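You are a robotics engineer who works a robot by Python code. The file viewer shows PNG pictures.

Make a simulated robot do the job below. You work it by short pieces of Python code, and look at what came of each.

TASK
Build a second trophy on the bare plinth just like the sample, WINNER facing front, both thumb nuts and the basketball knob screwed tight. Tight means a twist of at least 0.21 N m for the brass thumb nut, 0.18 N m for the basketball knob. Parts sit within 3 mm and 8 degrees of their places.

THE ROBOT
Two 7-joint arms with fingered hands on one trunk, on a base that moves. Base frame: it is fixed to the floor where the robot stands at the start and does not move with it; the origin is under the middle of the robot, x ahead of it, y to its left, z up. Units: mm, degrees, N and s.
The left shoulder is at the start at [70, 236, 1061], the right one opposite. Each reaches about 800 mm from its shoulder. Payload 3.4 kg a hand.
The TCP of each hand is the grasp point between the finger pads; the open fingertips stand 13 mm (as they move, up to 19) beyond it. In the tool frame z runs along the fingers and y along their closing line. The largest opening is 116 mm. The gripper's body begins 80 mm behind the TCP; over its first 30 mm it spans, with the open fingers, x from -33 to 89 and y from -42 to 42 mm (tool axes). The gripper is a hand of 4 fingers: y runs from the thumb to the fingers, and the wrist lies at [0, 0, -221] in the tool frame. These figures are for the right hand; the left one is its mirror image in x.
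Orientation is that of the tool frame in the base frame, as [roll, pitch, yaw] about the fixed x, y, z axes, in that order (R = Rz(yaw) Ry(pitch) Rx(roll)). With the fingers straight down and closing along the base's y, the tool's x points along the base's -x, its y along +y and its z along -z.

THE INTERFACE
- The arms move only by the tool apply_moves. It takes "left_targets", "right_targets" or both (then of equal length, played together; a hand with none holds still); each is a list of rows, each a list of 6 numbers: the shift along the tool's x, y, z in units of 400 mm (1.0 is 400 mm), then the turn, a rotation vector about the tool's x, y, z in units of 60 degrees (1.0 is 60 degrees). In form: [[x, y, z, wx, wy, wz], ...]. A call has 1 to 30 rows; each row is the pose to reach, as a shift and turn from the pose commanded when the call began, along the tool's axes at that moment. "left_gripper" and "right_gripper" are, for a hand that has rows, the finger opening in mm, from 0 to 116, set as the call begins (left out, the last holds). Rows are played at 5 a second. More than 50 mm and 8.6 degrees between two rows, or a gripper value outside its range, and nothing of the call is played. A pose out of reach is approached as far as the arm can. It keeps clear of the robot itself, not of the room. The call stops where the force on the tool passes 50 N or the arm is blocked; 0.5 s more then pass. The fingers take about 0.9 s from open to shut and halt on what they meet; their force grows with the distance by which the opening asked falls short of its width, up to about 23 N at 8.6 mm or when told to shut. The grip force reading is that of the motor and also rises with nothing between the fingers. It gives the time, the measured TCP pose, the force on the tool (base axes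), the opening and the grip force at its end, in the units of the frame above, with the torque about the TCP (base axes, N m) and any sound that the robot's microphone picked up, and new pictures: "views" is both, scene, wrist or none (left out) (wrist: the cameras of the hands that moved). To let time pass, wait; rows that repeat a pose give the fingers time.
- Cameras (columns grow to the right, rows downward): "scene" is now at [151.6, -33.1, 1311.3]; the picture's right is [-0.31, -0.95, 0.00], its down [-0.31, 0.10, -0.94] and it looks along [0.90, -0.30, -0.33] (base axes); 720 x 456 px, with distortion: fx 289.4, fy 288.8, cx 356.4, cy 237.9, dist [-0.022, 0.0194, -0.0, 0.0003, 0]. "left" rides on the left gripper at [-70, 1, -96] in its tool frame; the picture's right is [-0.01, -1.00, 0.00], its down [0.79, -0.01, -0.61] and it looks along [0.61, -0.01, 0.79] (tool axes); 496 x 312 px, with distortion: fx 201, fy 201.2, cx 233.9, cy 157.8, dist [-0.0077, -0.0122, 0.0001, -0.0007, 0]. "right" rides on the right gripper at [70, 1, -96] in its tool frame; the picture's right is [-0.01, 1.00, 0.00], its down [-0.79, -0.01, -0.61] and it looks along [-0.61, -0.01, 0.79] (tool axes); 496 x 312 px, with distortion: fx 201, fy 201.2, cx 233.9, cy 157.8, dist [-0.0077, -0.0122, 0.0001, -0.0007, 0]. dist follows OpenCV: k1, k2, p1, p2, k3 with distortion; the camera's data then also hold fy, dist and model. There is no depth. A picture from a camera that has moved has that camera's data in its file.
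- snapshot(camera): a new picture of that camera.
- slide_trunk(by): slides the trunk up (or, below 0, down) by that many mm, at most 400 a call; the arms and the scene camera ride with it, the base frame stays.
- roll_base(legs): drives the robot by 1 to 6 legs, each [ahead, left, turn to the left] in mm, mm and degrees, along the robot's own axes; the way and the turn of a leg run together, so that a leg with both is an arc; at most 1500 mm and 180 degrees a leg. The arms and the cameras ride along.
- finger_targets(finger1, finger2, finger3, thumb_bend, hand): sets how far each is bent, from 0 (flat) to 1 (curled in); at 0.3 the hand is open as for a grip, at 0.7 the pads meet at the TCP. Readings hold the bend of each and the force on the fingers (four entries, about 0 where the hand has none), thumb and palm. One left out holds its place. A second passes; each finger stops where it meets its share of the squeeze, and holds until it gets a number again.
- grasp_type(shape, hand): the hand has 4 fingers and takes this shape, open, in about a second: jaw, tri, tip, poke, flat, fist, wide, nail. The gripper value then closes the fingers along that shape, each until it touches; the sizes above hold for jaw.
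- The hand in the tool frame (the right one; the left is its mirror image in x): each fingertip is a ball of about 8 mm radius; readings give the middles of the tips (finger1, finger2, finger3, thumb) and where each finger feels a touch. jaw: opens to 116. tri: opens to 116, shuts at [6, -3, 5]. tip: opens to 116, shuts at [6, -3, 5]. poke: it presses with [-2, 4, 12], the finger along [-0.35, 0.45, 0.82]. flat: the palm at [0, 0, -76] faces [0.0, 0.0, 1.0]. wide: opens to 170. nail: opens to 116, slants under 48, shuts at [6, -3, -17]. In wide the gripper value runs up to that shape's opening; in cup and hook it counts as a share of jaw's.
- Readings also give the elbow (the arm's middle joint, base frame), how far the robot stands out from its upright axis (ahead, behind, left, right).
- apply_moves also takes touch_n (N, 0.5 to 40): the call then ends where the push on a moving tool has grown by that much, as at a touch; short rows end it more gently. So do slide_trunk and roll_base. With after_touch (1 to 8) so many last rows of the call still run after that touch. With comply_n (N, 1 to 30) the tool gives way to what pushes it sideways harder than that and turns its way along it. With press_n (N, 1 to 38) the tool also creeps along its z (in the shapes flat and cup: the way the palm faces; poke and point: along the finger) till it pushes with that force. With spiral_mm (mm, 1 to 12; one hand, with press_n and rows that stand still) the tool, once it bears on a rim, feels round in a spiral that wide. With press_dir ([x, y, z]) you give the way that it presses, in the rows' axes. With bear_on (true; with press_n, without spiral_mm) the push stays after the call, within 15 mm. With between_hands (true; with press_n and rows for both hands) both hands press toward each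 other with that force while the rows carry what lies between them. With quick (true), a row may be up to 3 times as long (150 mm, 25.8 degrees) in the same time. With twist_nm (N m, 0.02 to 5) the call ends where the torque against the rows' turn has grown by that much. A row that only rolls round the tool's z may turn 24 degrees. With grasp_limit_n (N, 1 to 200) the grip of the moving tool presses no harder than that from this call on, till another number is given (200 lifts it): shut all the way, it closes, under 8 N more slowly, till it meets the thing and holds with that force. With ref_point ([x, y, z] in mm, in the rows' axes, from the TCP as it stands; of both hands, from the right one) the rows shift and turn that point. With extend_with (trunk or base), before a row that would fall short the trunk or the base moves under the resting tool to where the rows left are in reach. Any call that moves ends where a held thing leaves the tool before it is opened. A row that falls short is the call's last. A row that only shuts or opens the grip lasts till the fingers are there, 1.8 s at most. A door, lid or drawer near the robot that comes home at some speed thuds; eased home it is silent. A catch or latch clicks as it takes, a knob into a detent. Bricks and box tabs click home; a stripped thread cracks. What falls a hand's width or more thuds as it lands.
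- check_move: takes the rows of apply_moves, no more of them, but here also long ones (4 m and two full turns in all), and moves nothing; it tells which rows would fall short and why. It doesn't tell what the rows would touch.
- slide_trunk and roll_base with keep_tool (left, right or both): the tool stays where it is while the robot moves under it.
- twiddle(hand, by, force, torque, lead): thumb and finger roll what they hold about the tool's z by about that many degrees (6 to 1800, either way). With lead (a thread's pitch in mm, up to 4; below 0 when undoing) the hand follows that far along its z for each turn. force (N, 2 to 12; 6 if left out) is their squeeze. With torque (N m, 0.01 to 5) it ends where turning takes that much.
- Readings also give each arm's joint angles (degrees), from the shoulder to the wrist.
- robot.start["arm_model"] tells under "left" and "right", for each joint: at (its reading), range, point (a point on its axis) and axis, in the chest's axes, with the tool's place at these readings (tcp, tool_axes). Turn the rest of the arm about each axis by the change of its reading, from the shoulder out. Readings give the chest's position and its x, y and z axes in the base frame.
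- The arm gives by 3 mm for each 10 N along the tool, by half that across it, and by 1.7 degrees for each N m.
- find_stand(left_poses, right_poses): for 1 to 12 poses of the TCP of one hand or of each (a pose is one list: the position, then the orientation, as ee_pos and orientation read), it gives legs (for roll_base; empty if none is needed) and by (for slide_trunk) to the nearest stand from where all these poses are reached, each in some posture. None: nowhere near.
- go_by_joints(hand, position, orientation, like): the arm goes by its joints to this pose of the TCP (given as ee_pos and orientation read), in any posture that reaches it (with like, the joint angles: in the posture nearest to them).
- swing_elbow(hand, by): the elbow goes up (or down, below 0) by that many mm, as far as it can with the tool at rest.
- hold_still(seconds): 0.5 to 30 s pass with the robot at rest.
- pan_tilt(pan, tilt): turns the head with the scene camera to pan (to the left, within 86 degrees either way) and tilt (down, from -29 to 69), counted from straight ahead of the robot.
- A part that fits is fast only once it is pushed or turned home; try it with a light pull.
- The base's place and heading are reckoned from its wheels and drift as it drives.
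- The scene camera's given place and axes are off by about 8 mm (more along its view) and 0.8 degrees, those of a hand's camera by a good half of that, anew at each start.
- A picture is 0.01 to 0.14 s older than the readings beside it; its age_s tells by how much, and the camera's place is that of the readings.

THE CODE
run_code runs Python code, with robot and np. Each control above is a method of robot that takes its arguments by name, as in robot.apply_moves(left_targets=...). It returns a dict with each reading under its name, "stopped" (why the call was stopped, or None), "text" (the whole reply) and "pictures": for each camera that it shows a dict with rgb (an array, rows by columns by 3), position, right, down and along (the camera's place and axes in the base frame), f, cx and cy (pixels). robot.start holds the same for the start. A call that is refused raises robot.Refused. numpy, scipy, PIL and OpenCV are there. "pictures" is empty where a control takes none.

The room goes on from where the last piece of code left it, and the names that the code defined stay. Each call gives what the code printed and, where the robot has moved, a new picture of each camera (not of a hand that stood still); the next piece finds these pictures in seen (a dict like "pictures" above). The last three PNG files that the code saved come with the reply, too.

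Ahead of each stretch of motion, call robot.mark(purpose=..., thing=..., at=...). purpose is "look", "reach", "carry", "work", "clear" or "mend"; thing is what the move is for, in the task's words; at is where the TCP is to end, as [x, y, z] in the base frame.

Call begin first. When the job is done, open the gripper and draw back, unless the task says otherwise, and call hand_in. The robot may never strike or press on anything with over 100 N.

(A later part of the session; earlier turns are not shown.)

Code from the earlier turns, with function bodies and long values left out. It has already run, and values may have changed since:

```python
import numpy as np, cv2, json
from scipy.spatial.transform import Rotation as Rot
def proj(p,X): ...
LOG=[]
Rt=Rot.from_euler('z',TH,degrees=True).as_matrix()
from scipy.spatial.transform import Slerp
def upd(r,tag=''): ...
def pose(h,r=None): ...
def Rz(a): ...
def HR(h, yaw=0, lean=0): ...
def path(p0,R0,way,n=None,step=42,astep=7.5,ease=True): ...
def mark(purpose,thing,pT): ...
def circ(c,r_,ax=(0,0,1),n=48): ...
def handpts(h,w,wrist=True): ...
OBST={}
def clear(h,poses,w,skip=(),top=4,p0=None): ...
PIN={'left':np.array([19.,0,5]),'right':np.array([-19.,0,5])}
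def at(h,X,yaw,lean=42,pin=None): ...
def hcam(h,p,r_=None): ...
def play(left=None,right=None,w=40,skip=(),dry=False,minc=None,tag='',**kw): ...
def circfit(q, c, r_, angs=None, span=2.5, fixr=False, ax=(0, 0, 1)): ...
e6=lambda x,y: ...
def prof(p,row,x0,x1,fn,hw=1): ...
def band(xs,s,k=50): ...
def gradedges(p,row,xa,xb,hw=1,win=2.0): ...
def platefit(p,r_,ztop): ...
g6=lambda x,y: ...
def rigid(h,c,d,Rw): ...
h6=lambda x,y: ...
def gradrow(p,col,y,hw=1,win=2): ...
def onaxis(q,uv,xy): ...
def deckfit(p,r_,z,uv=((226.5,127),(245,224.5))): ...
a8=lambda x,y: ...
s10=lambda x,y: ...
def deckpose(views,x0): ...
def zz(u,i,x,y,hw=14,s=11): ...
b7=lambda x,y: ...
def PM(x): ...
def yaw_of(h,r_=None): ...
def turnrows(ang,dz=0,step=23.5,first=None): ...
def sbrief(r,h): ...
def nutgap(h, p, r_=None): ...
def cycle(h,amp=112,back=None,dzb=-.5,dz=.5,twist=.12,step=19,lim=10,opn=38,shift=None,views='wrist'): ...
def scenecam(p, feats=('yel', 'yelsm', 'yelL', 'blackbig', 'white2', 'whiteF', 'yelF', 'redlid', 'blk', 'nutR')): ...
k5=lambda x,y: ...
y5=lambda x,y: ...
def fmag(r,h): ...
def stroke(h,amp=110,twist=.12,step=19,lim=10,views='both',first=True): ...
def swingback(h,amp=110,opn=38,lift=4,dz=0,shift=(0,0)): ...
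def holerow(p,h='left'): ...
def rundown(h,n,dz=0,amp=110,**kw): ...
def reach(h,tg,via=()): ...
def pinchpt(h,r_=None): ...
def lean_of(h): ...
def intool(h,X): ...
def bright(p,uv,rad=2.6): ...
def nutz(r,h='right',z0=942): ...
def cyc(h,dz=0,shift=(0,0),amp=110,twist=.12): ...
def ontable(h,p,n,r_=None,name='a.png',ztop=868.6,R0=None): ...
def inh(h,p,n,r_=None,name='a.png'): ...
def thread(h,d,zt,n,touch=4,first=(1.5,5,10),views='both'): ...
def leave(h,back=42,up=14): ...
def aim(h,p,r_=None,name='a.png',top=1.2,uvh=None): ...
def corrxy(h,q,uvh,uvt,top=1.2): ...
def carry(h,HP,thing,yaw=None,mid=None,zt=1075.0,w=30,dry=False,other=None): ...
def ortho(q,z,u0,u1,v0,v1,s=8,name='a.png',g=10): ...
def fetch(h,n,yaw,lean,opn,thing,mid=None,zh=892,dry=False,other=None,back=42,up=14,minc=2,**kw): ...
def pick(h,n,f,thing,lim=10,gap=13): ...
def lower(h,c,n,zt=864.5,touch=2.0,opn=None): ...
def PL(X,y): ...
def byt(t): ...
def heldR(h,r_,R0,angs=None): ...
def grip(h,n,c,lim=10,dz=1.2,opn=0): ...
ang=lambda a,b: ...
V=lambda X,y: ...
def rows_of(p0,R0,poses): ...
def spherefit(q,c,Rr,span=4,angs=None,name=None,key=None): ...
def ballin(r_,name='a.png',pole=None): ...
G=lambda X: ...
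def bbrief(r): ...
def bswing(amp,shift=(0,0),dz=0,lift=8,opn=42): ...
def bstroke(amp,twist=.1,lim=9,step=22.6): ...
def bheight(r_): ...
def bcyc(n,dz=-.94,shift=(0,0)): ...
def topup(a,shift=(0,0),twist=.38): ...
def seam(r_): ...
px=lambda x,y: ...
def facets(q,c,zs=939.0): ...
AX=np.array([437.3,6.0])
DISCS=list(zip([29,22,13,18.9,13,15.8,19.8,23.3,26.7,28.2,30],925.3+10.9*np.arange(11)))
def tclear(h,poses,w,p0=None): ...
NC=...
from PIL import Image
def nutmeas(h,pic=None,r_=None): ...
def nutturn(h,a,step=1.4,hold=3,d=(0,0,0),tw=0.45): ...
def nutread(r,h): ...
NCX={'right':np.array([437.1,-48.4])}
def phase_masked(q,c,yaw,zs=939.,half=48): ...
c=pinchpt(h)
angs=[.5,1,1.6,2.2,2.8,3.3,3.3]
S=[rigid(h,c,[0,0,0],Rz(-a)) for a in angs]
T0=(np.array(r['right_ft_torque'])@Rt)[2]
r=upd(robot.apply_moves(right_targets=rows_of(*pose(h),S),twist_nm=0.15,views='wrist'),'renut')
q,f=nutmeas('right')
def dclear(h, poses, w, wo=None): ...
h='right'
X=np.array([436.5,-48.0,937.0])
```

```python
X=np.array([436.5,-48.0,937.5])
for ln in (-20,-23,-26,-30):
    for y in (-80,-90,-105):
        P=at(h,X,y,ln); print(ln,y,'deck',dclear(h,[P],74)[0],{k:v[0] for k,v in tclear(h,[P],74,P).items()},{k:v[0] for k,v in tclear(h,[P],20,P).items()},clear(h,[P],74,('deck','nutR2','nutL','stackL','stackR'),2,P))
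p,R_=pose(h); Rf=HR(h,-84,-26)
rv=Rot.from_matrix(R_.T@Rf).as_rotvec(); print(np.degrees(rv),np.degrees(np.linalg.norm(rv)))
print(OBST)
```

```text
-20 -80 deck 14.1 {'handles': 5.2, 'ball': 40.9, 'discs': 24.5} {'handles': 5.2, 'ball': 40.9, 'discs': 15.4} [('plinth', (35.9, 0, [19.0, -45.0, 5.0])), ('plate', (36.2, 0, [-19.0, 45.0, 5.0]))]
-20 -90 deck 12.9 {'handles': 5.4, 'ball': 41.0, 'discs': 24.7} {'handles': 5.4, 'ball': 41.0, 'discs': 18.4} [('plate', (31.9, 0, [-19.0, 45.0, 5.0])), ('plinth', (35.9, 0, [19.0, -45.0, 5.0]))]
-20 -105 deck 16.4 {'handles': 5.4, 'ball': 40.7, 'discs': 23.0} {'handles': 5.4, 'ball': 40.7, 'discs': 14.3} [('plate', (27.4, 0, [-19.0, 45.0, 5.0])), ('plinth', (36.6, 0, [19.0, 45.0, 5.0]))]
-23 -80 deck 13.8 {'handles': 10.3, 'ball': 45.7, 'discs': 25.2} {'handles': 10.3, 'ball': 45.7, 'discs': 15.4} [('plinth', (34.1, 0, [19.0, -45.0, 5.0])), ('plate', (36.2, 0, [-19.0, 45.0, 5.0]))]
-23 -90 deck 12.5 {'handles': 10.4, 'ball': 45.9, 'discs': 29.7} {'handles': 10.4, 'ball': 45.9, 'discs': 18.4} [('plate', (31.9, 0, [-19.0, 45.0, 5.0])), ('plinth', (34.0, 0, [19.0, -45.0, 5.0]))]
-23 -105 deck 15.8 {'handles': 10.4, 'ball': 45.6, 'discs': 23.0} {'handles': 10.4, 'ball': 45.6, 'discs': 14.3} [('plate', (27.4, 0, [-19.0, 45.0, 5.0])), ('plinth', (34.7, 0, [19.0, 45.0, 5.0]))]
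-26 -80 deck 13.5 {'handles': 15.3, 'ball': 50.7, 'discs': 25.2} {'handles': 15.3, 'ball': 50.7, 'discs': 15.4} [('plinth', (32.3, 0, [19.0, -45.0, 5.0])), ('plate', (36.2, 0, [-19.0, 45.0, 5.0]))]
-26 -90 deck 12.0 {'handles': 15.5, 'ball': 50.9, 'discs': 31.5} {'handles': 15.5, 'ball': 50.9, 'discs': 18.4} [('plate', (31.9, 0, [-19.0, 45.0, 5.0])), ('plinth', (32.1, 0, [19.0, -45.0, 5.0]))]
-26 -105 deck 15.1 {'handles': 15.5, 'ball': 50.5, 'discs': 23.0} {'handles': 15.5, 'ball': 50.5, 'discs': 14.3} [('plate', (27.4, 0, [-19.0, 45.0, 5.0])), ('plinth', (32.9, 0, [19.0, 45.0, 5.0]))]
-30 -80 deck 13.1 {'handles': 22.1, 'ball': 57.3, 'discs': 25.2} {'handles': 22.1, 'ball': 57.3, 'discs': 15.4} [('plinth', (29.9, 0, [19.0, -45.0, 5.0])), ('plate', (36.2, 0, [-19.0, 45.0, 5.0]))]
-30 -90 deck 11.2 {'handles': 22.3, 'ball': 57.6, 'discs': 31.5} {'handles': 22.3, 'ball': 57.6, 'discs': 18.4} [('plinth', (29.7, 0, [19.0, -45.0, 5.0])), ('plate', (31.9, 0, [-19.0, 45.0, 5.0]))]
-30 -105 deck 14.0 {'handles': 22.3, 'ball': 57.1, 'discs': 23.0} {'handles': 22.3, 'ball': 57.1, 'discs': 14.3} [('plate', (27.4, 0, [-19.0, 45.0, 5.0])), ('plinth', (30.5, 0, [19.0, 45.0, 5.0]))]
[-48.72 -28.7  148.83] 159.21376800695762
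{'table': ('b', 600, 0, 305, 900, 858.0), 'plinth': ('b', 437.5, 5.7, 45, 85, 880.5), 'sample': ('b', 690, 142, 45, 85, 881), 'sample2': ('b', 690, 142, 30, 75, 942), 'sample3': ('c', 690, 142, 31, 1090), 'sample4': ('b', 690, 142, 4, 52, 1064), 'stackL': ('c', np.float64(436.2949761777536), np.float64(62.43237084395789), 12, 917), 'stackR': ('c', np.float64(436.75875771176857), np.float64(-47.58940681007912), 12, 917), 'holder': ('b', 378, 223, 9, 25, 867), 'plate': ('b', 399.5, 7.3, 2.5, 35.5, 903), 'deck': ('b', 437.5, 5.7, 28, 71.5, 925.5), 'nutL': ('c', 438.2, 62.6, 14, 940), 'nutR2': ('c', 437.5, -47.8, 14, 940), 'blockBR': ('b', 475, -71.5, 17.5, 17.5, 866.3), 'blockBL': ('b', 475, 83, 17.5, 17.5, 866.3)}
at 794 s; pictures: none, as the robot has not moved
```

```python
p,R_=pose(h); pn=pinchpt(h); y0=yaw_of(h); f=Rz(y0)@[1,0,0]
print([ (w,tclear(h,[(p,R_)],w)['discs'][0]) for w in (4,14,24,34,44,54,64,74)])
Rf=HR(h,-82,-25); sl=Slerp([0,1],Rot.from_matrix([R_,Rf]))
def wp(X,k): Rk=sl(k).as_matrix(); return (np.array(X,float)-Rk@PIN[h],Rk)
way=[wp(pn-f*22+[0,0,9],0.0),wp([428,-100,962],.13),wp([432,-108,975],.5),wp([436,-80,968],.88),wp([436.5,-56,953],1)]
SR=[(p,R_)]*2+path(p,R_,way,astep=8.2)
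print(len(SR)); print(tclear(h,SR[2:],74)); print(clear(h,SR[3:],74,('nutR2','stackR'),5))
print(robot.check_move(right_targets=rows_of(p,R_,SR))['text'][:700])
E=[at(h,[436.5,-48,937.5],-82,-25),at(h,[436.5,-48,937.5],-105,-25)]
print(robot.check_move(right_targets=rows_of(p,R_,SR[2:]+E))['text'][:400])
```

```text
[(4, 6.4), (14, 5.3), (24, 5.0), (34, 5.4), (44, 6.6), (54, 8.3), (64, 10.7), (74, 13.5)]
23
{'handles': (19.7, 12, [-19.0, -56.0, -34.0]), 'ball': (51.3, 13, [-19.0, -58.0, -42.0]), 'discs': (19.6, 0, [19.0, -45.0, 5.0])}
[('deck', (14.6, 0, [-19.0, 45.0, 5.0])), ('plate', (35.5, 0, [-19.0, -45.0, 5.0])), ('plinth', (48.4, 19, [19.0, -45.0, 5.0])), ('blockBR', (62.3, 19, [19.0, -45.0, 5.0])), ('table', (70.6, 19, [19.0, -45.0, 5.0]))]
right hand would fall short: row 4, 5, 6, 7, 8, 9, 10 (row 4: joint 4 at its end (1 is at the shoulder); short by 21.0 mm and 8.0 degrees; another posture of the arm reaches the last pose; with extend_with the robot looks for a place from which the rows are in reach)
right fingertips at the last pose, as now bent (base frame): [[675.0, -201.0, 938.0], [669.0, -164.0, 953.0], [704.0, -173.0, 955.0], [686.0, -204.0, 939.0]]
right hand would fall short: row 2, 3, 4, 5, 6, 7, 8 (row 2: joint 4 at its end (1 is at the shoulder); short by 21.0 mm and 8.0 degrees; another posture of the arm reaches the last pose; with extend_with the robot looks for a place from which the rows are in reach)
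right fingertips at the last pose, as now bent (base frame): [[666.0, -186.0, 922.0], [675.0, -149.0, 937.0], [703.0, -171.0, 939.0],
at 796 s; pictures: scene
```

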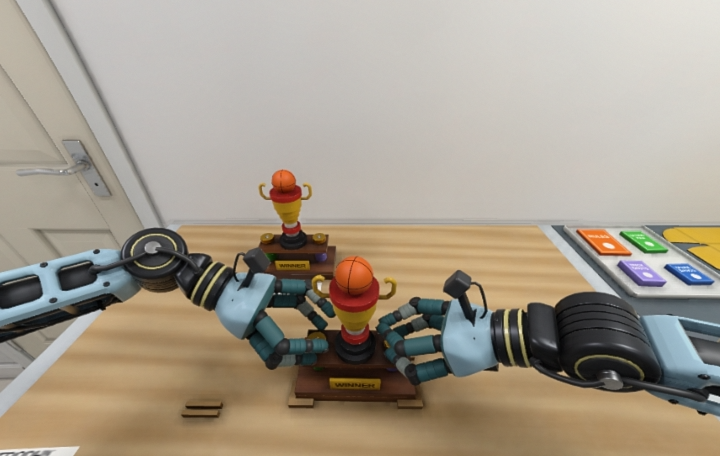

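```python
p,R_=pose(h); pn=pinchpt(h)
R1=HR(h,84,59); sl=Slerp([0,1],Rot.from_matrix([R1,Rf])); print(np.degrees(Rot.from_matrix(R1.T@Rf).as_rotvec()))
way=[at(h,pn+[2,-10,5],75,61.5),wp([441,-80,955],0),wp([444,-100,968],.16),wp([444,-104,975],.5),wp([439,-78,968],.88),wp([436.5,-56,953],1)]
SR=[(p,R_)]*2+path(p,R_,way,astep=8.3)
print(len(SR)); print(tclear(h,SR[2:],74),tclear(h,SR[2:4],36)); print(clear(h,SR[3:],74,('nutR2','stackR'),5))
print(robot.check_move(right_targets=rows_of(p,R_,SR))['text'][:700])
print(robot.check_move(right_targets=rows_of(p,R_,SR[2:]+E))['text'][:400])
```

```text
[-49.42 -13.89 161.65]
26
{'handles': (20.1, 23, [-38.0, 0.0, -90.0]), 'ball': (51.8, 15, [-19.0, -58.0, -42.0]), 'discs': (15.2, 0, [19.0, -45.0, 5.0])} {'handles': (34.4, 0, [72.0, 0.0, -100.0]), 'ball': (60.6, 0, [72.0, 0.0, -100.0]), 'discs': (7.4, 0, [19.0, -26.0, 5.0])}
[('deck', (12.7, 0, [-19.0, 45.0, 5.0])), ('plate', (31.5, 0, [-19.0, -45.0, 5.0])), ('plinth', (48.4, 22, [19.0, -45.0, 5.0])), ('blockBR', (62.3, 22, [19.0, -45.0, 5.0])), ('table', (70.6, 22, [19.0, -45.0, 5.0]))]
every row is in reach
right fingertips at the last pose, as now bent (base frame): [[675.0, -201.0, 938.0], [669.0, -164.0, 953.0], [704.0, -173.0, 955.0], [686.0, -204.0, 939.0]]
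every row is in reach
right fingertips at the last pose, as now bent (base frame): [[666.0, -186.0, 922.0], [675.0, -149.0, 937.0], [703.0, -171.0, 939.0], [675.0, -193.0, 923.0]]
at 798 s; pictures: scene
```

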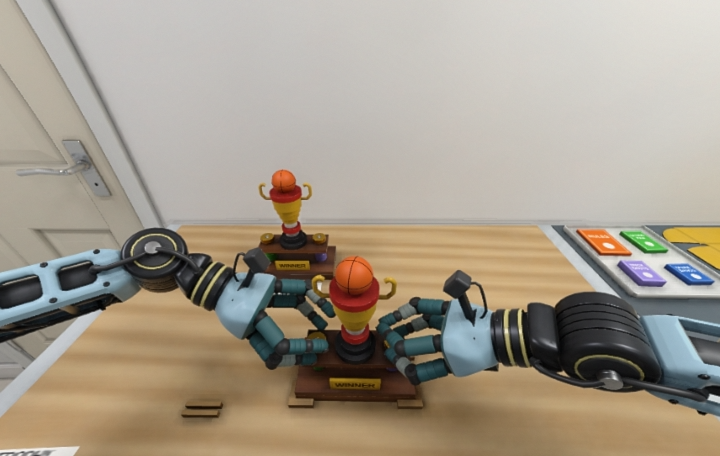

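```python
nutmeas('right'); nutmeas('left')
r=upd(robot.check_move(right_targets=[[0]*6])); 
mark('mend','brass thumb nut',SR[-1][0])
r=play(right=[(p,R_)]+SR,w=74,skip=('nutR2','stackR'),right_gripper=74,views='both',tag='renut')
if r: print(pinchpt(h),yaw_of(h),lean_of(h)); nutmeas('right'); nutmeas('left')
```

```text
right c [436.52 -47.85 939.  ] r 13.82 best n 12 phase12 4.1 amp 0.160 pinch [435.42 -48.4  937.35]
left c [437.73  60.46 939.  ] r 13.66 best n 12 phase12 18.5 amp 0.128 pinch [437.34  61.99 939.99]
right clear [('deck', (8.1, 0, [-19.0, 45.0, 5.0])), ('plate', (26.1, 0, [-19.0, -45.0, 5.0])), ('plinth', (48.4, 0, [-19.0, -45.0, 5.0]))]
27 rows; hands apart 49 ['every row is in reach']
t 808.0 stopped: None
  right T [440.26 -76.51 950.  ] z [-0.059, 0.417, -0.907] w 75.1 gf 0.1 F [-1.27 -0.59 -0.2 ] Tq [-0.01 -0.01  0.  ] ff [0.0, 0.1, 0.0, 0.1, 0.1, 0.0]
   tips [[19.0, 44.8, 5.6], [-19.0, 46.0, 5.4], [-19.3, -44.9, 5.0], [19.1, -44.2, 5.4]] q [120.7, 49.7, -109.5, 117.4, -55.5, 65.3, 52.0]
   ["right joints allow a turn about the tool's z of: [140.0, -230.0]"]
[437.7  -57.34 953.46] -82.45 24.90075198660689
right no facet fit (array([436.06, -42.8 , 939.  ]), np.float64(14.63147071397725), 0.2553420216254818)
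left c [437.91  60.4  939.  ] r 13.79 best n 15 phase12 18.8 amp 0.115 pinch [437.73  61.82 939.79]
at 808 s; pictures: scene, right
```

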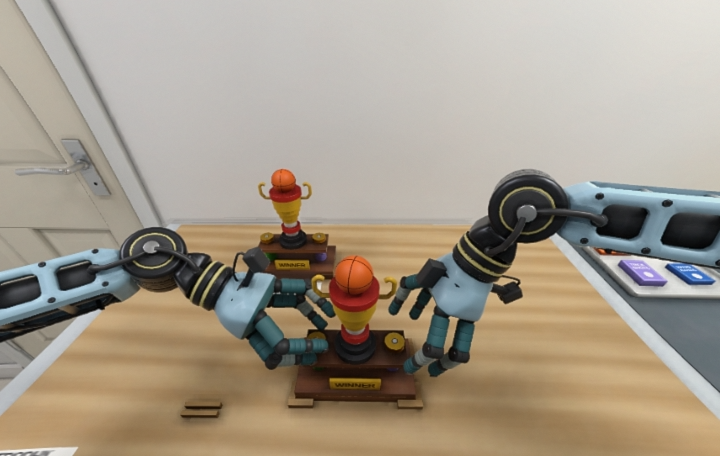

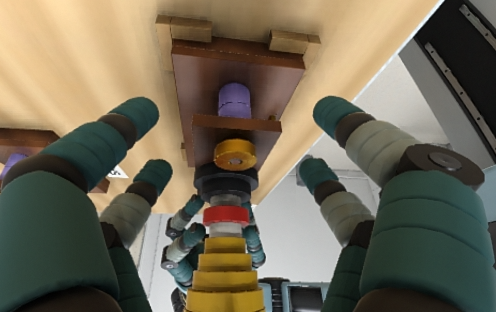

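```python
pic=seen['right']; q=hcam('right',pic)
im=Image.fromarray(pic['rgb'][70:230,155:315]).resize((960,960),Image.LANCZOS)
from PIL import ImageDraw
dr=ImageDraw.Draw(im)
for z,col in ((939,'cyan'),(925.3,'lime')):
    uv=proj(q,circ(np.r_[436.5,-47.9,z],13.7))
    for u,v in uv[::3]: x,y=(u-155+.5)*6,(v-70+.5)*6; dr.ellipse([x-1.5,y-1.5,x+1.5,y+1.5],fill=col)
im.rotate(180).save('/tmp/h.png')
Image.fromarray(seen['scene']['rgb'][230:400,320:520]).resize((1200,1020),Image.LANCZOS).save('/tmp/s.png')
```

```text
at 808 s; pictures: h.png, s.png
```

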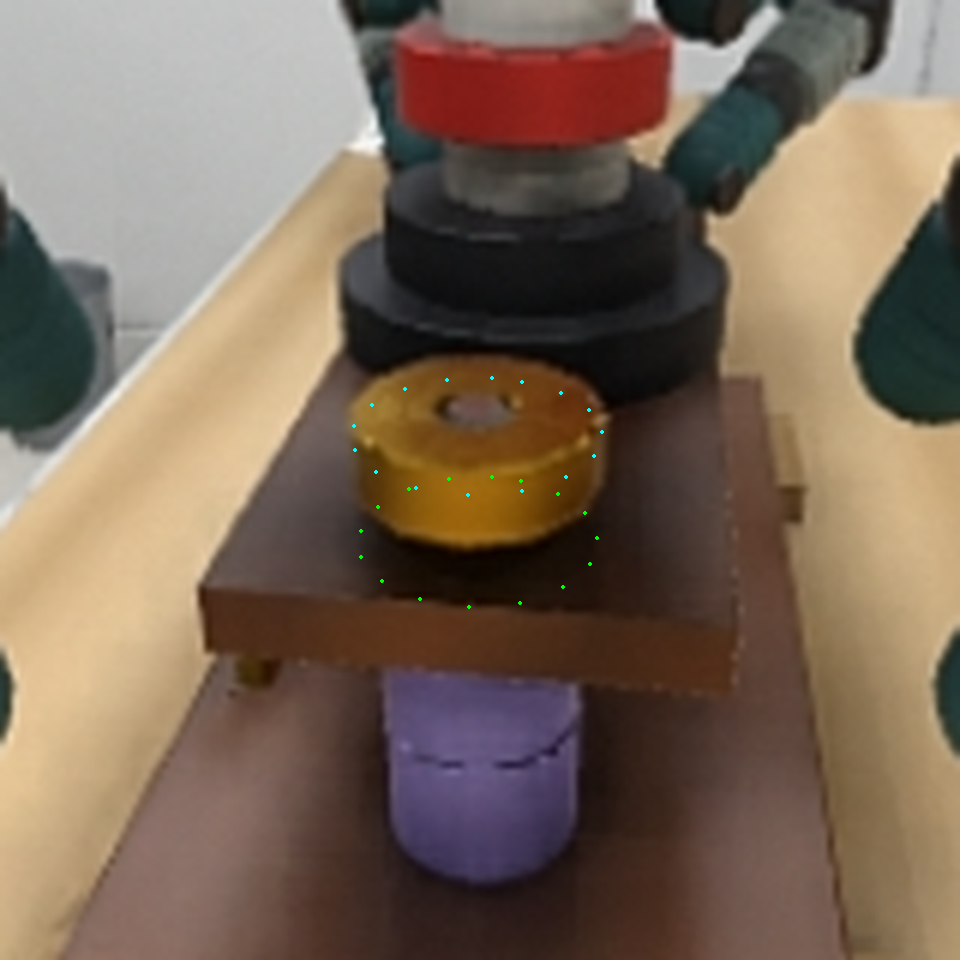

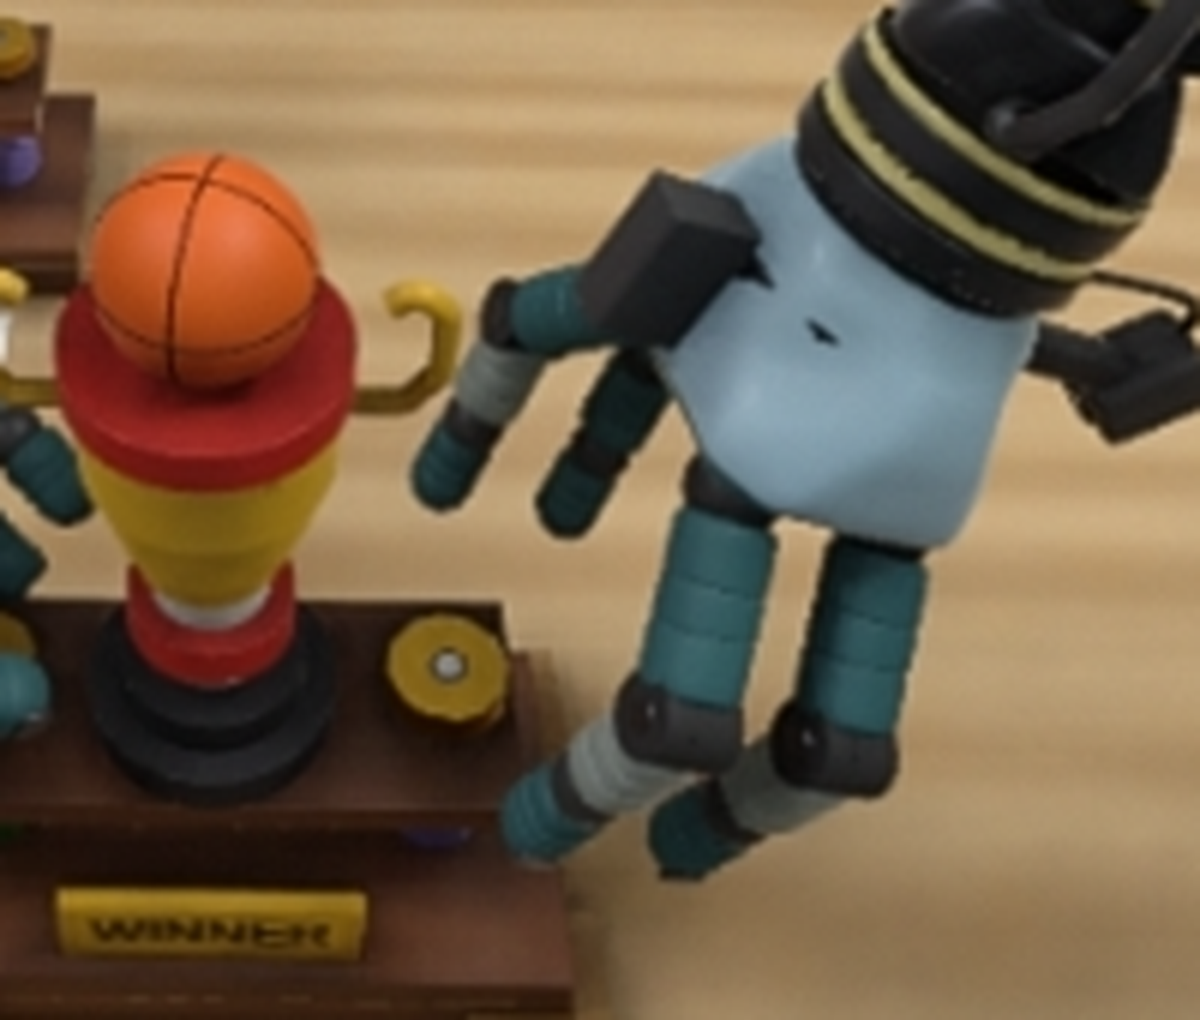

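```python
def rayto(q,X): d=np.array(X)-q['position']; return q['position'],d/np.linalg.norm(d)
# side view: fit of the top face at several heights
cs={}
for z in (939,941,943):
    c0=np.r_[436.3,-47.9+(942-z)*1.9,z]
    c,rr,e=circfit(q,c0,13.7,angs=np.r_[np.arange(-10,191,5)],span=2.5,fixr=True); cs[z]=c; print(z,c,e)
rays=[rayto(q,cs[941])]
for t in (775.6,766.9,752.5):
    r_=[r for tg,r in LOG if abs(r.get('time_s',0)-t)<.06 and 'right' in r['pictures']][0]
    qq=hcam('right',r_['pictures']['right'],r_); c=facets(qq,NC['right'])[0]; rays.append(rayto(qq,c))
    A=sum(np.eye(3)-np.outer(d,d) for o,d in (rays[0],rays[-1])); b=sum((np.eye(3)-np.outer(d,d))@o for o,d in (rays[0],rays[-1]))
    print(t,np.linalg.solve(A,b))
```

```text
939 [435.76 -41.03 939.  ] 0.19493649893864706
941 [436.3 -45.6 941. ] 0.1558786412042531
943 [436.86 -50.5  943.  ] 0.2926318509122187
775.6 [437.16 -49.21 942.86]
766.9 [436.7  -48.79 942.59]
752.5 [436.63 -49.28 942.84]
at 808 s; pictures: none, as the robot has not moved
```

```python
p,R_=pose(h); d=np.array([436.7,-48.7,938.7])-pinchpt(h)
S=[(p+d*np.array([a,a,b]),R_) for a,b in ((.4,.3),(.8,.65),(1,.9),(1,1))]
print(d,tclear(h,S,74),dclear(h,S,74))
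mark('mend','brass thumb nut',S[-1][0])
r=upd(robot.apply_moves(right_targets=rows_of(p,R_,S),touch_n=2,views='both'),'renut'); nutread(r,h)
q=hcam('right',r['pictures']['right'],r)
c,rr,e=circfit(q,np.r_[436.7,-48.9,942.5],13.7,angs=np.r_[np.arange(-10,191,5)],span=2.5,fixr=True); print(c,e)
im=Image.fromarray(q['rgb'][90:250,135:335]).resize((1200,960),Image.LANCZOS); dr=ImageDraw.Draw(im)
for u,v in proj(q,circ(np.r_[436.7,-48.9,942.5],13.7))[::2]: x,y=(u-135+.5)*6,(v-90+.5)*6; dr.ellipse([x-1.5,y-1.5,x+1.5,y+1.5],fill='cyan')
for u,v in proj(q,np.array([pinchpt(h)+s*pose(h)[1][:,1] for s in (-45,-18.5,18.5,45)])): x,y=(u-135+.5)*6,(v-90+.5)*6; dr.ellipse([x-4,y-4,x+4,y+4],fill='red')
im.rotate(180).save('/tmp/h.png')
```

```text
[ -1.     8.64 -14.76] {'handles': (13.7, 2, [-38.0, 0.0, -90.0]), 'ball': (48.5, 2, [-38.0, 0.0, -90.0]), 'discs': (27.4, 3, [-19.0, -45.0, 5.0])} (np.float64(13.4), 3, [19.0, -45.0, 5.0, 8.0])
t 809.4 yaw -82.4 pinch [436.44 -45.4  937.86] F [-0.17 -0.39 -0.5 ] Ta [0.002, -0.011, -0.004] ff [0.0, 0.0, 0.0, 0.0, 0.1, 0.0] tips [[-19.0, 46.0, 5.4], [-19.3, -44.9, 5.0]] touch None stop None
[]
[436.49 -49.55 942.5 ] 0.26932318047275317
at 809 s; pictures: scene, right, h.png
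```

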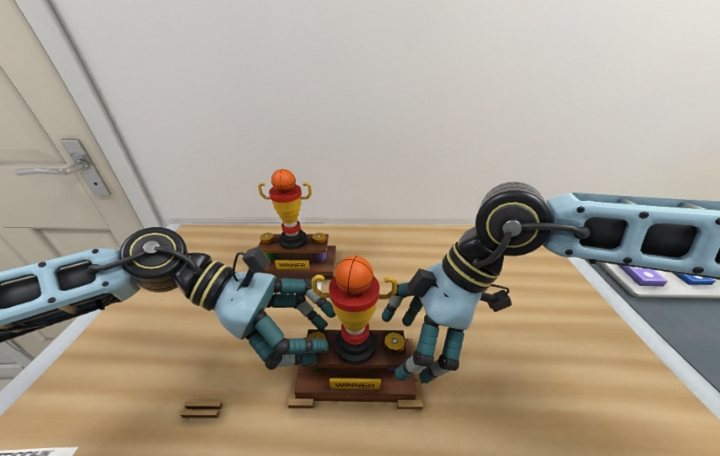

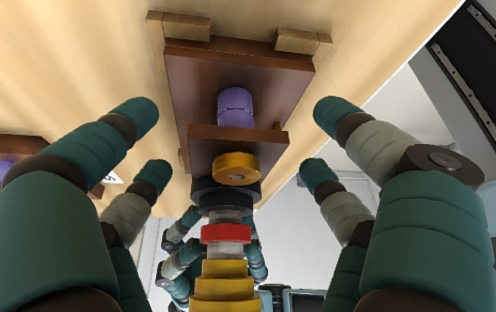

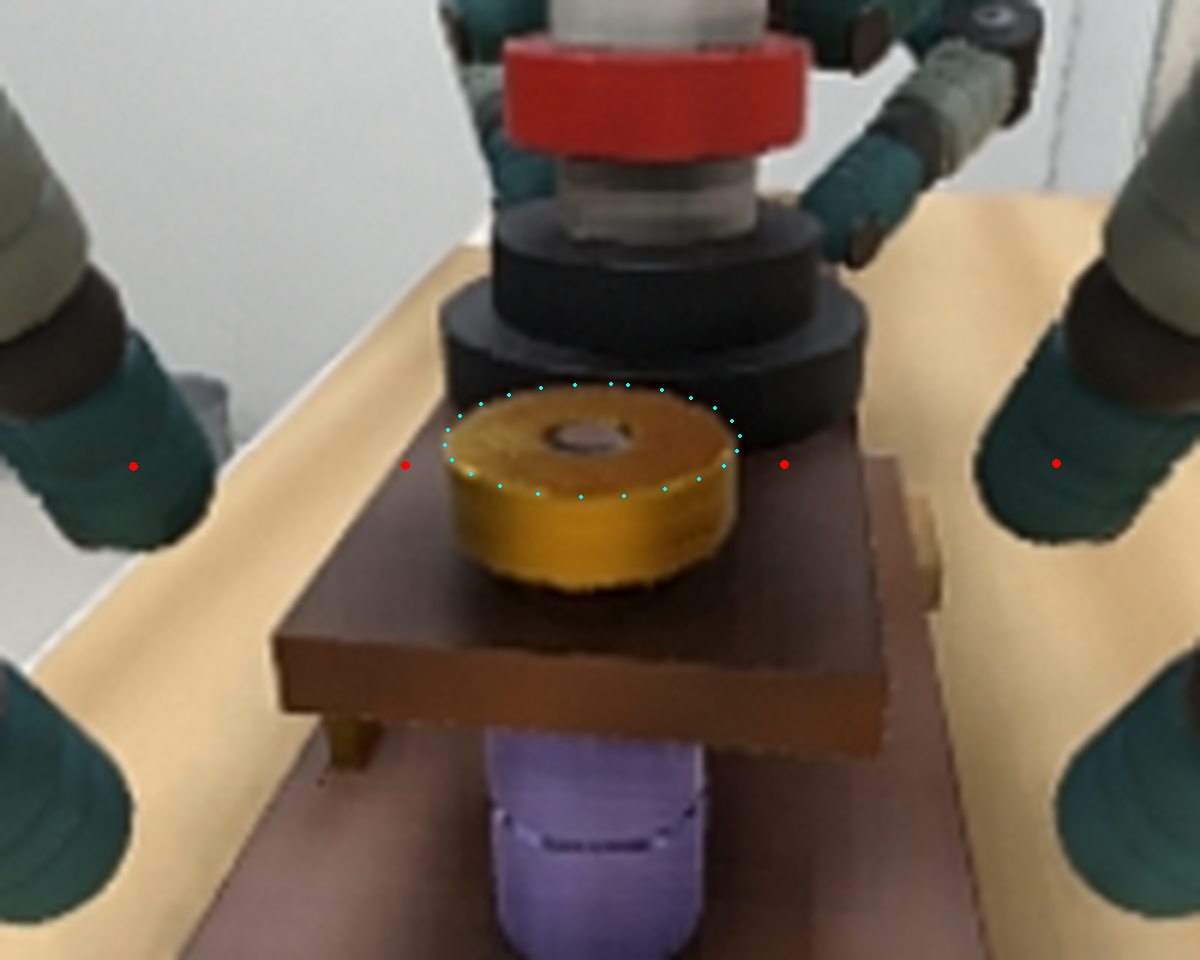

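```python
s=robot.snapshot(camera='right'); print([k for k in s if k!='pictures'][:12]); print(s['pictures']['right']['position'],r['pictures']['right']['position'],seen['right']['position'])
r=upd(robot.hold_still(seconds=0.5),'renut'); nutread(r,h); print(r['right_ee_pos'],r['right_orientation'],r['chest position'])
pic=robot.snapshot(camera='right')['pictures']['right']; q=hcam('right',pic)
print(circfit(q,np.r_[436.7,-48.9,942.5],13.7,angs=np.r_[np.arange(-10,191,5)],span=2.5,fixr=True))
ps=robot.snapshot(camera='scene')['pictures']['scene']
Image.fromarray(ps['rgb'][250:400,330:480]).resize((1050,1050),Image.LANCZOS).save('/tmp/s.png')
```

```text
['stopped', 'text', 'taken']
[ 661.7 -278.9  992. ] [ 661.7 -278.9  992. ] [ 661.7 -278.9  992. ]
t 809.9 yaw -82.4 pinch [436.31 -45.34 937.66] F [0.14 0.48 0.2 ] Ta [-0.034, -0.002, 0.014] ff [0.0, 0.1, 0.0, 0.0, 0.1, 0.0] tips [[-19.0, 46.0, 5.4], [-19.3, -44.9, 5.0]] touch None stop None
[]
[685.5, -176.6, 934.2] [179.8, 24.9, -103.2] [344.6, 22.7, 1073.3]
(array([436.37, -49.26, 942.5 ]), 13.7, 0.220904135877114)
at 810 s; pictures: scene, s.png
```

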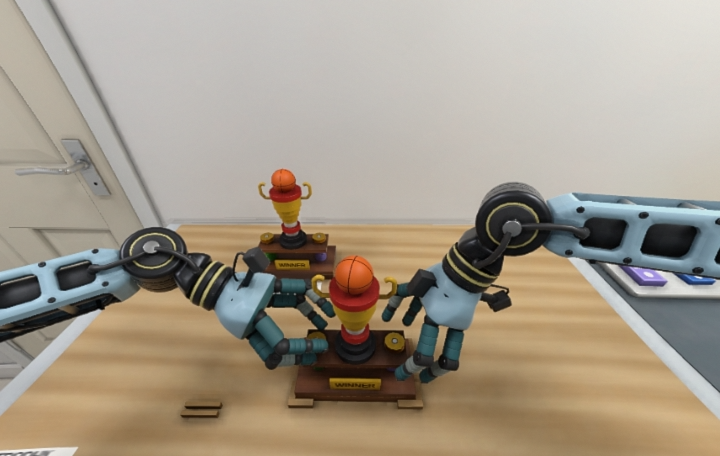

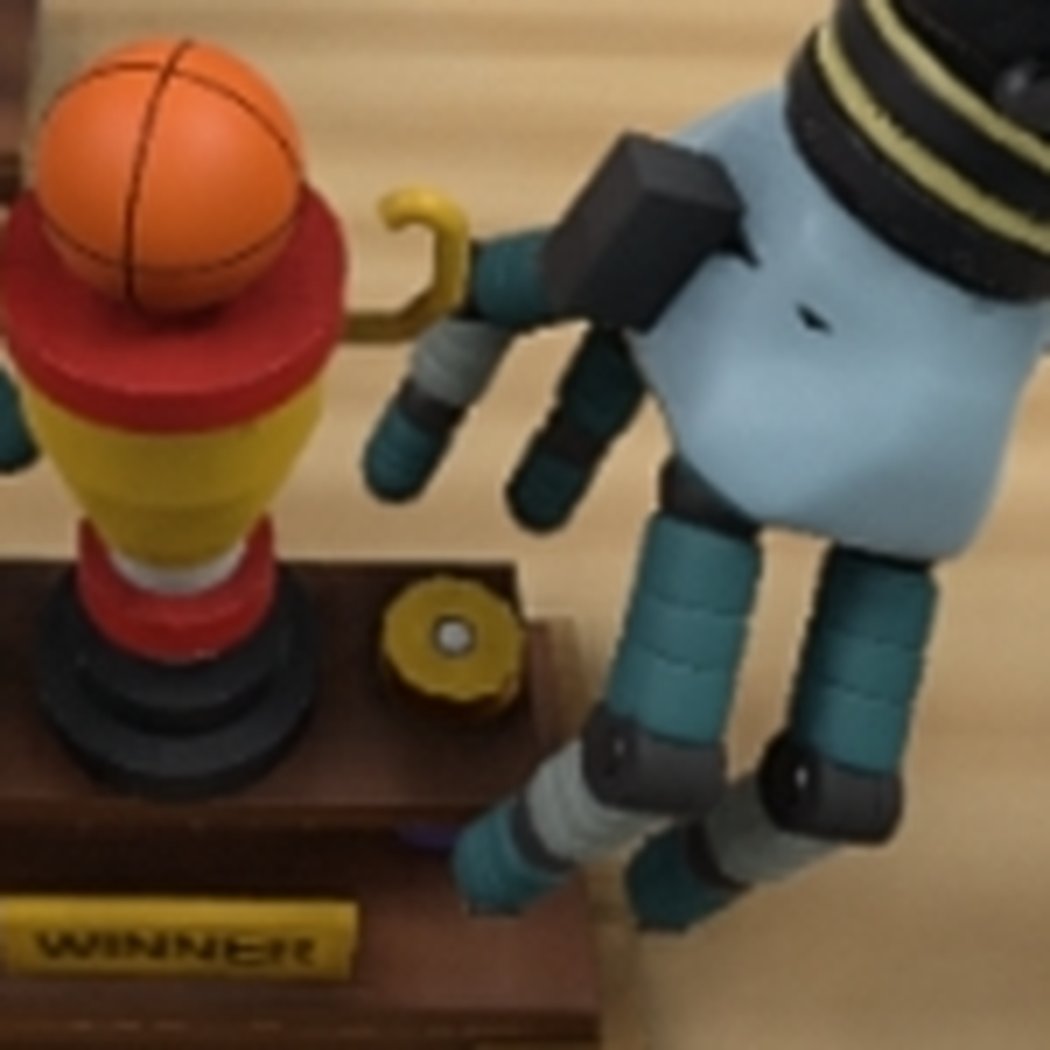

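```python
p,R_=pose(h); d=np.array([436.5,-48.5,938.5])-pinchpt(h)
mark('mend','brass thumb nut',p+d)
r=upd(robot.apply_moves(right_targets=rows_of(p,R_,[(p+d,R_)]),grasp_limit_n=15),'renut'); print(pinchpt(h))
e=np.array([436.5,-48.6,938.5])-pinchpt(h); print(e)
if abs(e[1])<1.8 and abs(e[2])<1.5 and abs(e[0])<2.5:
    r=upd(robot.finger_targets(finger2=0.75,finger3=0.75,hand='right'),'renut'); nutread(r,h); print(r['right_grasp_force'],r['right_bend'],r['right_fingertips'])
```

```text
[437.92 -50.41 937.1 ]
[-1.42  1.81  1.4 ]
at 811 s; pictures: scene, right
```

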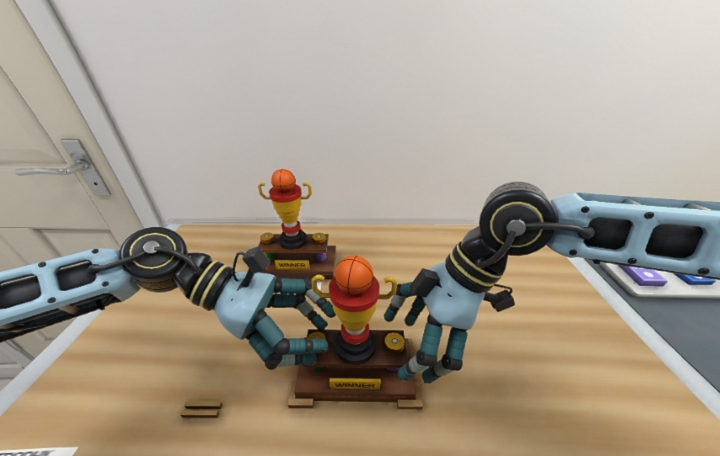

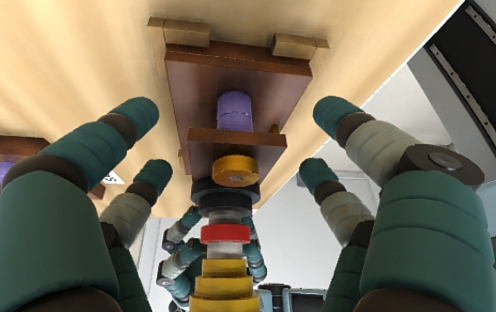

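```python
mark('mend','brass thumb nut',pose(h)[0])
r=upd(robot.finger_targets(finger2=0.75,finger3=0.75,hand='right'),'renut'); nutread(r,h); print(r['right_grasp_force'],r['right_bend'],r['right_fingertips'])
pic=robot.snapshot(camera='right')['pictures']['right']
Image.fromarray(pic['rgb'][110:230,160:310]).resize((1050,840),Image.LANCZOS).rotate(180).save('/tmp/h.png')
```

```text
t 812.0 yaw -82.4 pinch [438.02 -50.68 937.16] F [-0.45 -0.49 -0.1 ] Ta [0.002, 0.024, -0.02] ff [0.0, 3.2, 3.2, 0.0, 0.1, 0.0] tips [[-18.4, 18.3, 3.8], [-19.3, -20.2, 3.6]] touch [None, [-20.3, 13.4, 5.0], [-20.2, -13.2, 5.3], None] stop None
[]
2.9 [0.44, 0.62, 0.62, 0.44] [[19.0, 44.8, 5.6], [-18.4, 18.3, 3.8], [-19.3, -20.2, 3.6], [19.1, -44.2, 5.4]]
at 812 s; pictures: scene, h.png
```

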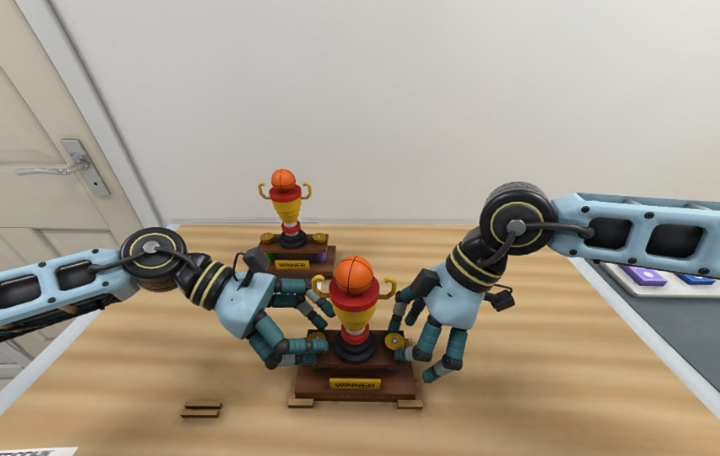

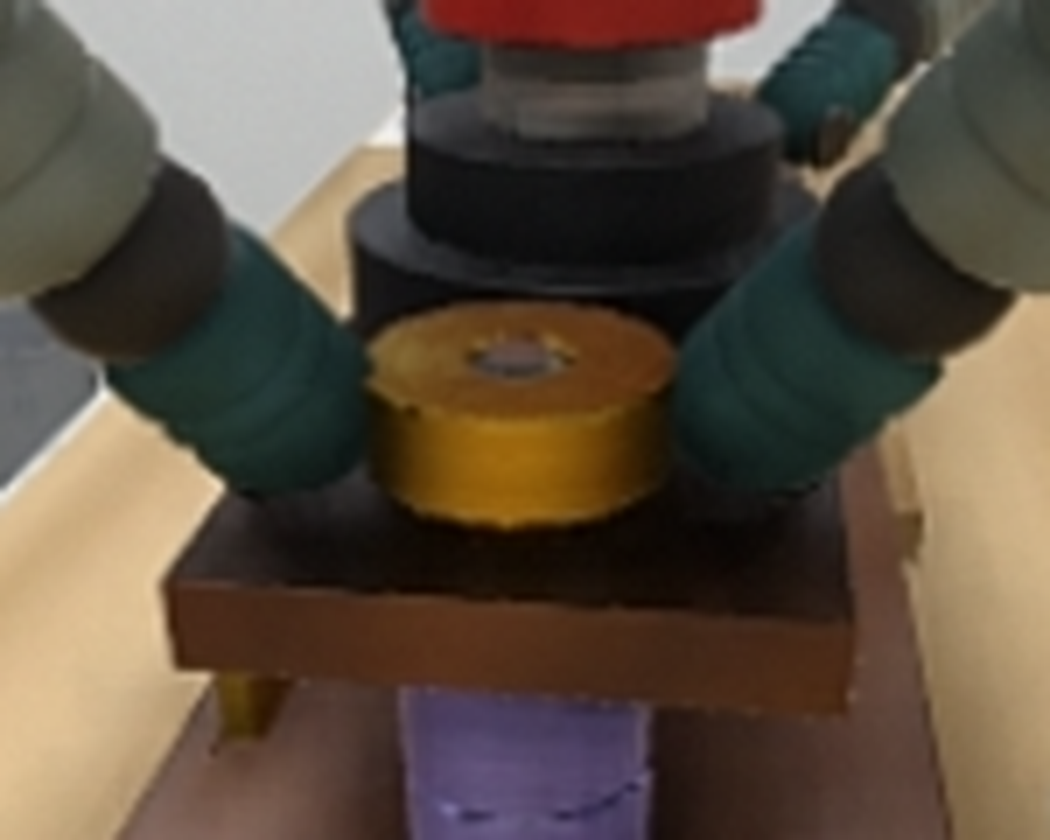

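```python
r=upd(robot.hold_still(seconds=0.7),'renut'); nutread(r,h); print(r['right_grasp_force'],r['right_bend'])
```

```text
t 812.7 yaw -82.4 pinch [438.12 -50.65 937.16] F [ 1.19 -1.15 -0.4 ] Ta [0.035, -0.002, 0.02] ff [0.0, 3.8, 3.9, 0.1, 0.1, 0.0] tips [[-18.4, 18.3, 3.8], [-19.5, -18.8, 4.2]] touch [None, [-19.9, 14.5, 4.5], [-20.2, -13.1, 4.9], None] stop None
[]
3.6 [0.44, 0.62, 0.62, 0.44]
at 813 s; pictures: scene
```

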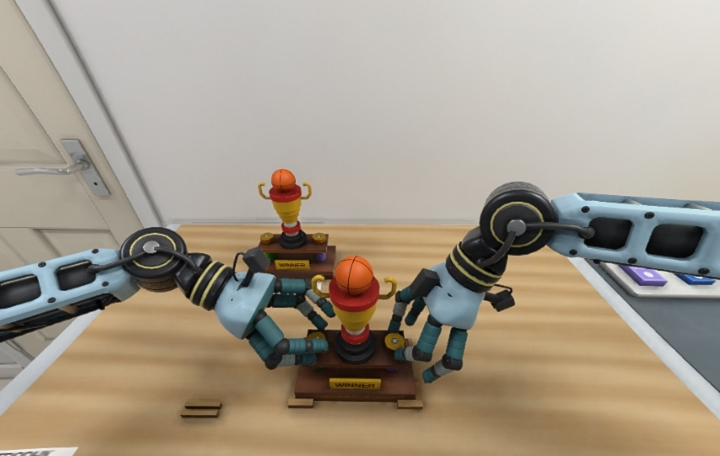

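```python
p,R_=pose(h)
Hp=handpts(h,0); 
for w in (74,60,44,30,14,0):
    Hp=handpts(h,w); Hp=Hp[Hp[:,0]>0]; X_=p+np.array([0,1.5,0])+Hp[:,:3]@R_.T; e=np.abs(X_-np.r_[AX,919])-[28.5,72,6.3]; print(w,(np.linalg.norm(np.maximum(e,0),axis=1)-Hp[:,3]).min().round(1),end='; ')
S=[(p+np.array([-.4,.8,.3]),R_)]*11
mark('mend','brass thumb nut',S[-1][0])
r=upd(robot.apply_moves(right_targets=rows_of(p,R_,S),right_gripper=0,grasp_limit_n=15,views='wrist'),'renut'); nutread(r,h); print(r['right_grasp_force'],r['right_fingertips'])
pic=robot.snapshot(camera='right')['pictures']['right']
Image.fromarray(pic['rgb'][90:230,160:310]).resize((1050,980),Image.LANCZOS).rotate(180).save('/tmp/h.png')
```

```text
74 16.0; 60 10.7; 44 6.5; 30 5.9; 14 7.0; 0 7.9; t 817.6 yaw -82.4 pinch [438.11 -49.79 937.36] F [ 0.83 -0.22 -1.6 ] Ta [0.03, 0.001, 0.025] ff [0.0, 13.0, 12.8, 0.0, 0.1, 0.0] tips [[-18.4, 18.3, 3.8], [-19.5, -18.8, 4.2]] touch [None, [-20.2, 14.1, 5.3], [-18.8, -13.0, 4.2], None] stop None
[]
15.5 [[19.9, 7.3, 4.2], [-18.4, 18.3, 3.8], [-19.5, -18.8, 4.2], [19.2, -2.7, 4.3]]
at 818 s; pictures: scene, right, h.png
```

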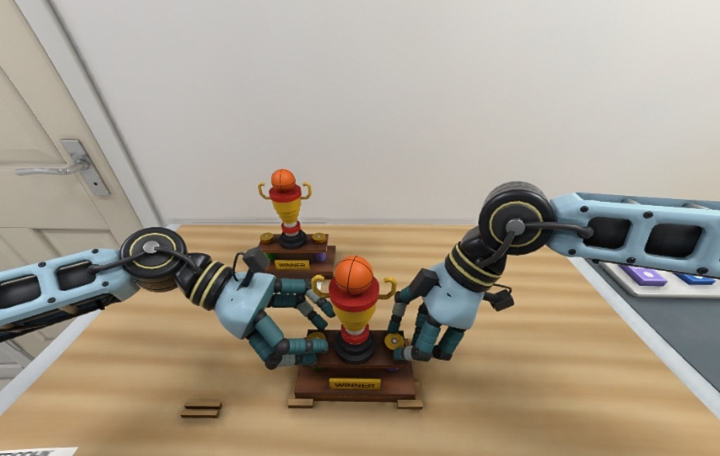

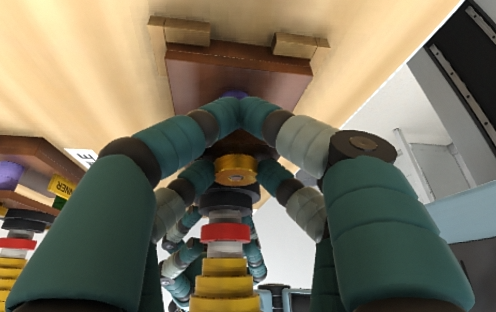

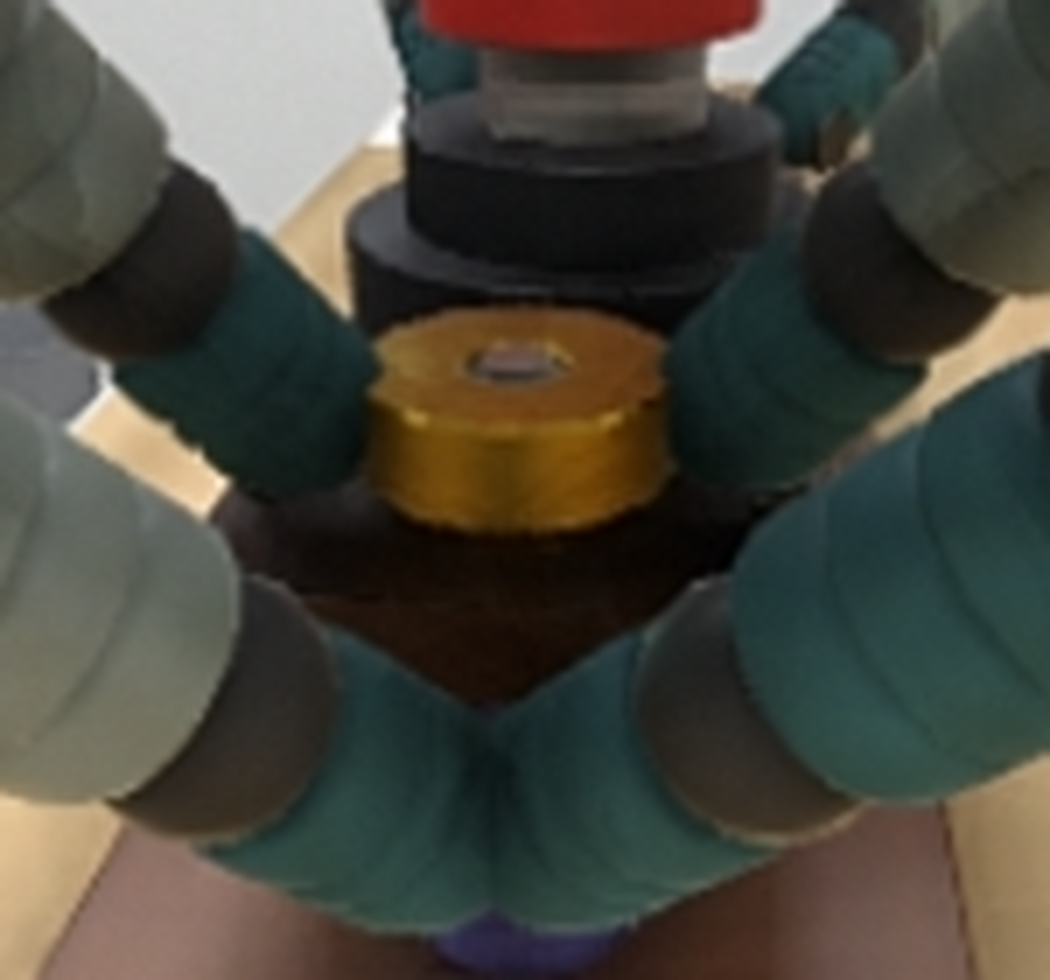

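```python
NCX['right']=np.array([437.8,-49.3])
r=nutturn('right',9,step=1.5,hold=2,tw=0.30)
pic=robot.snapshot(camera='right')['pictures']['right']
Image.fromarray(pic['rgb'][90:230,160:310]).resize((1050,980),Image.LANCZOS).rotate(180).save('/tmp/h.png')
```

```text
{'handles': (15.4, 0, [-38.0, 0.0, -90.0]), 'ball': (50.7, 0, [-38.0, 0.0, -90.0]), 'discs': (17.2, 0, [-19.0, -8.0, 5.0])}
every row is in reach
t 819.3 yaw -91.2 pinch [436.85 -50.27 937.5 ] F [-0.46 -3.28 -1.3 ] Ta [-0.026, -0.035, 0.132] ff [0.0, 13.9, 11.1, 0.1, 0.0, 0.1] tips [[-18.8, 18.1, 4.1], [-19.4, -18.5, 4.3]] touch [None, [-21.6, 15.1, 4.4], [-19.9, -13.6, 4.9], None] stop None
[]
at 819 s; pictures: scene, right, h.png
```

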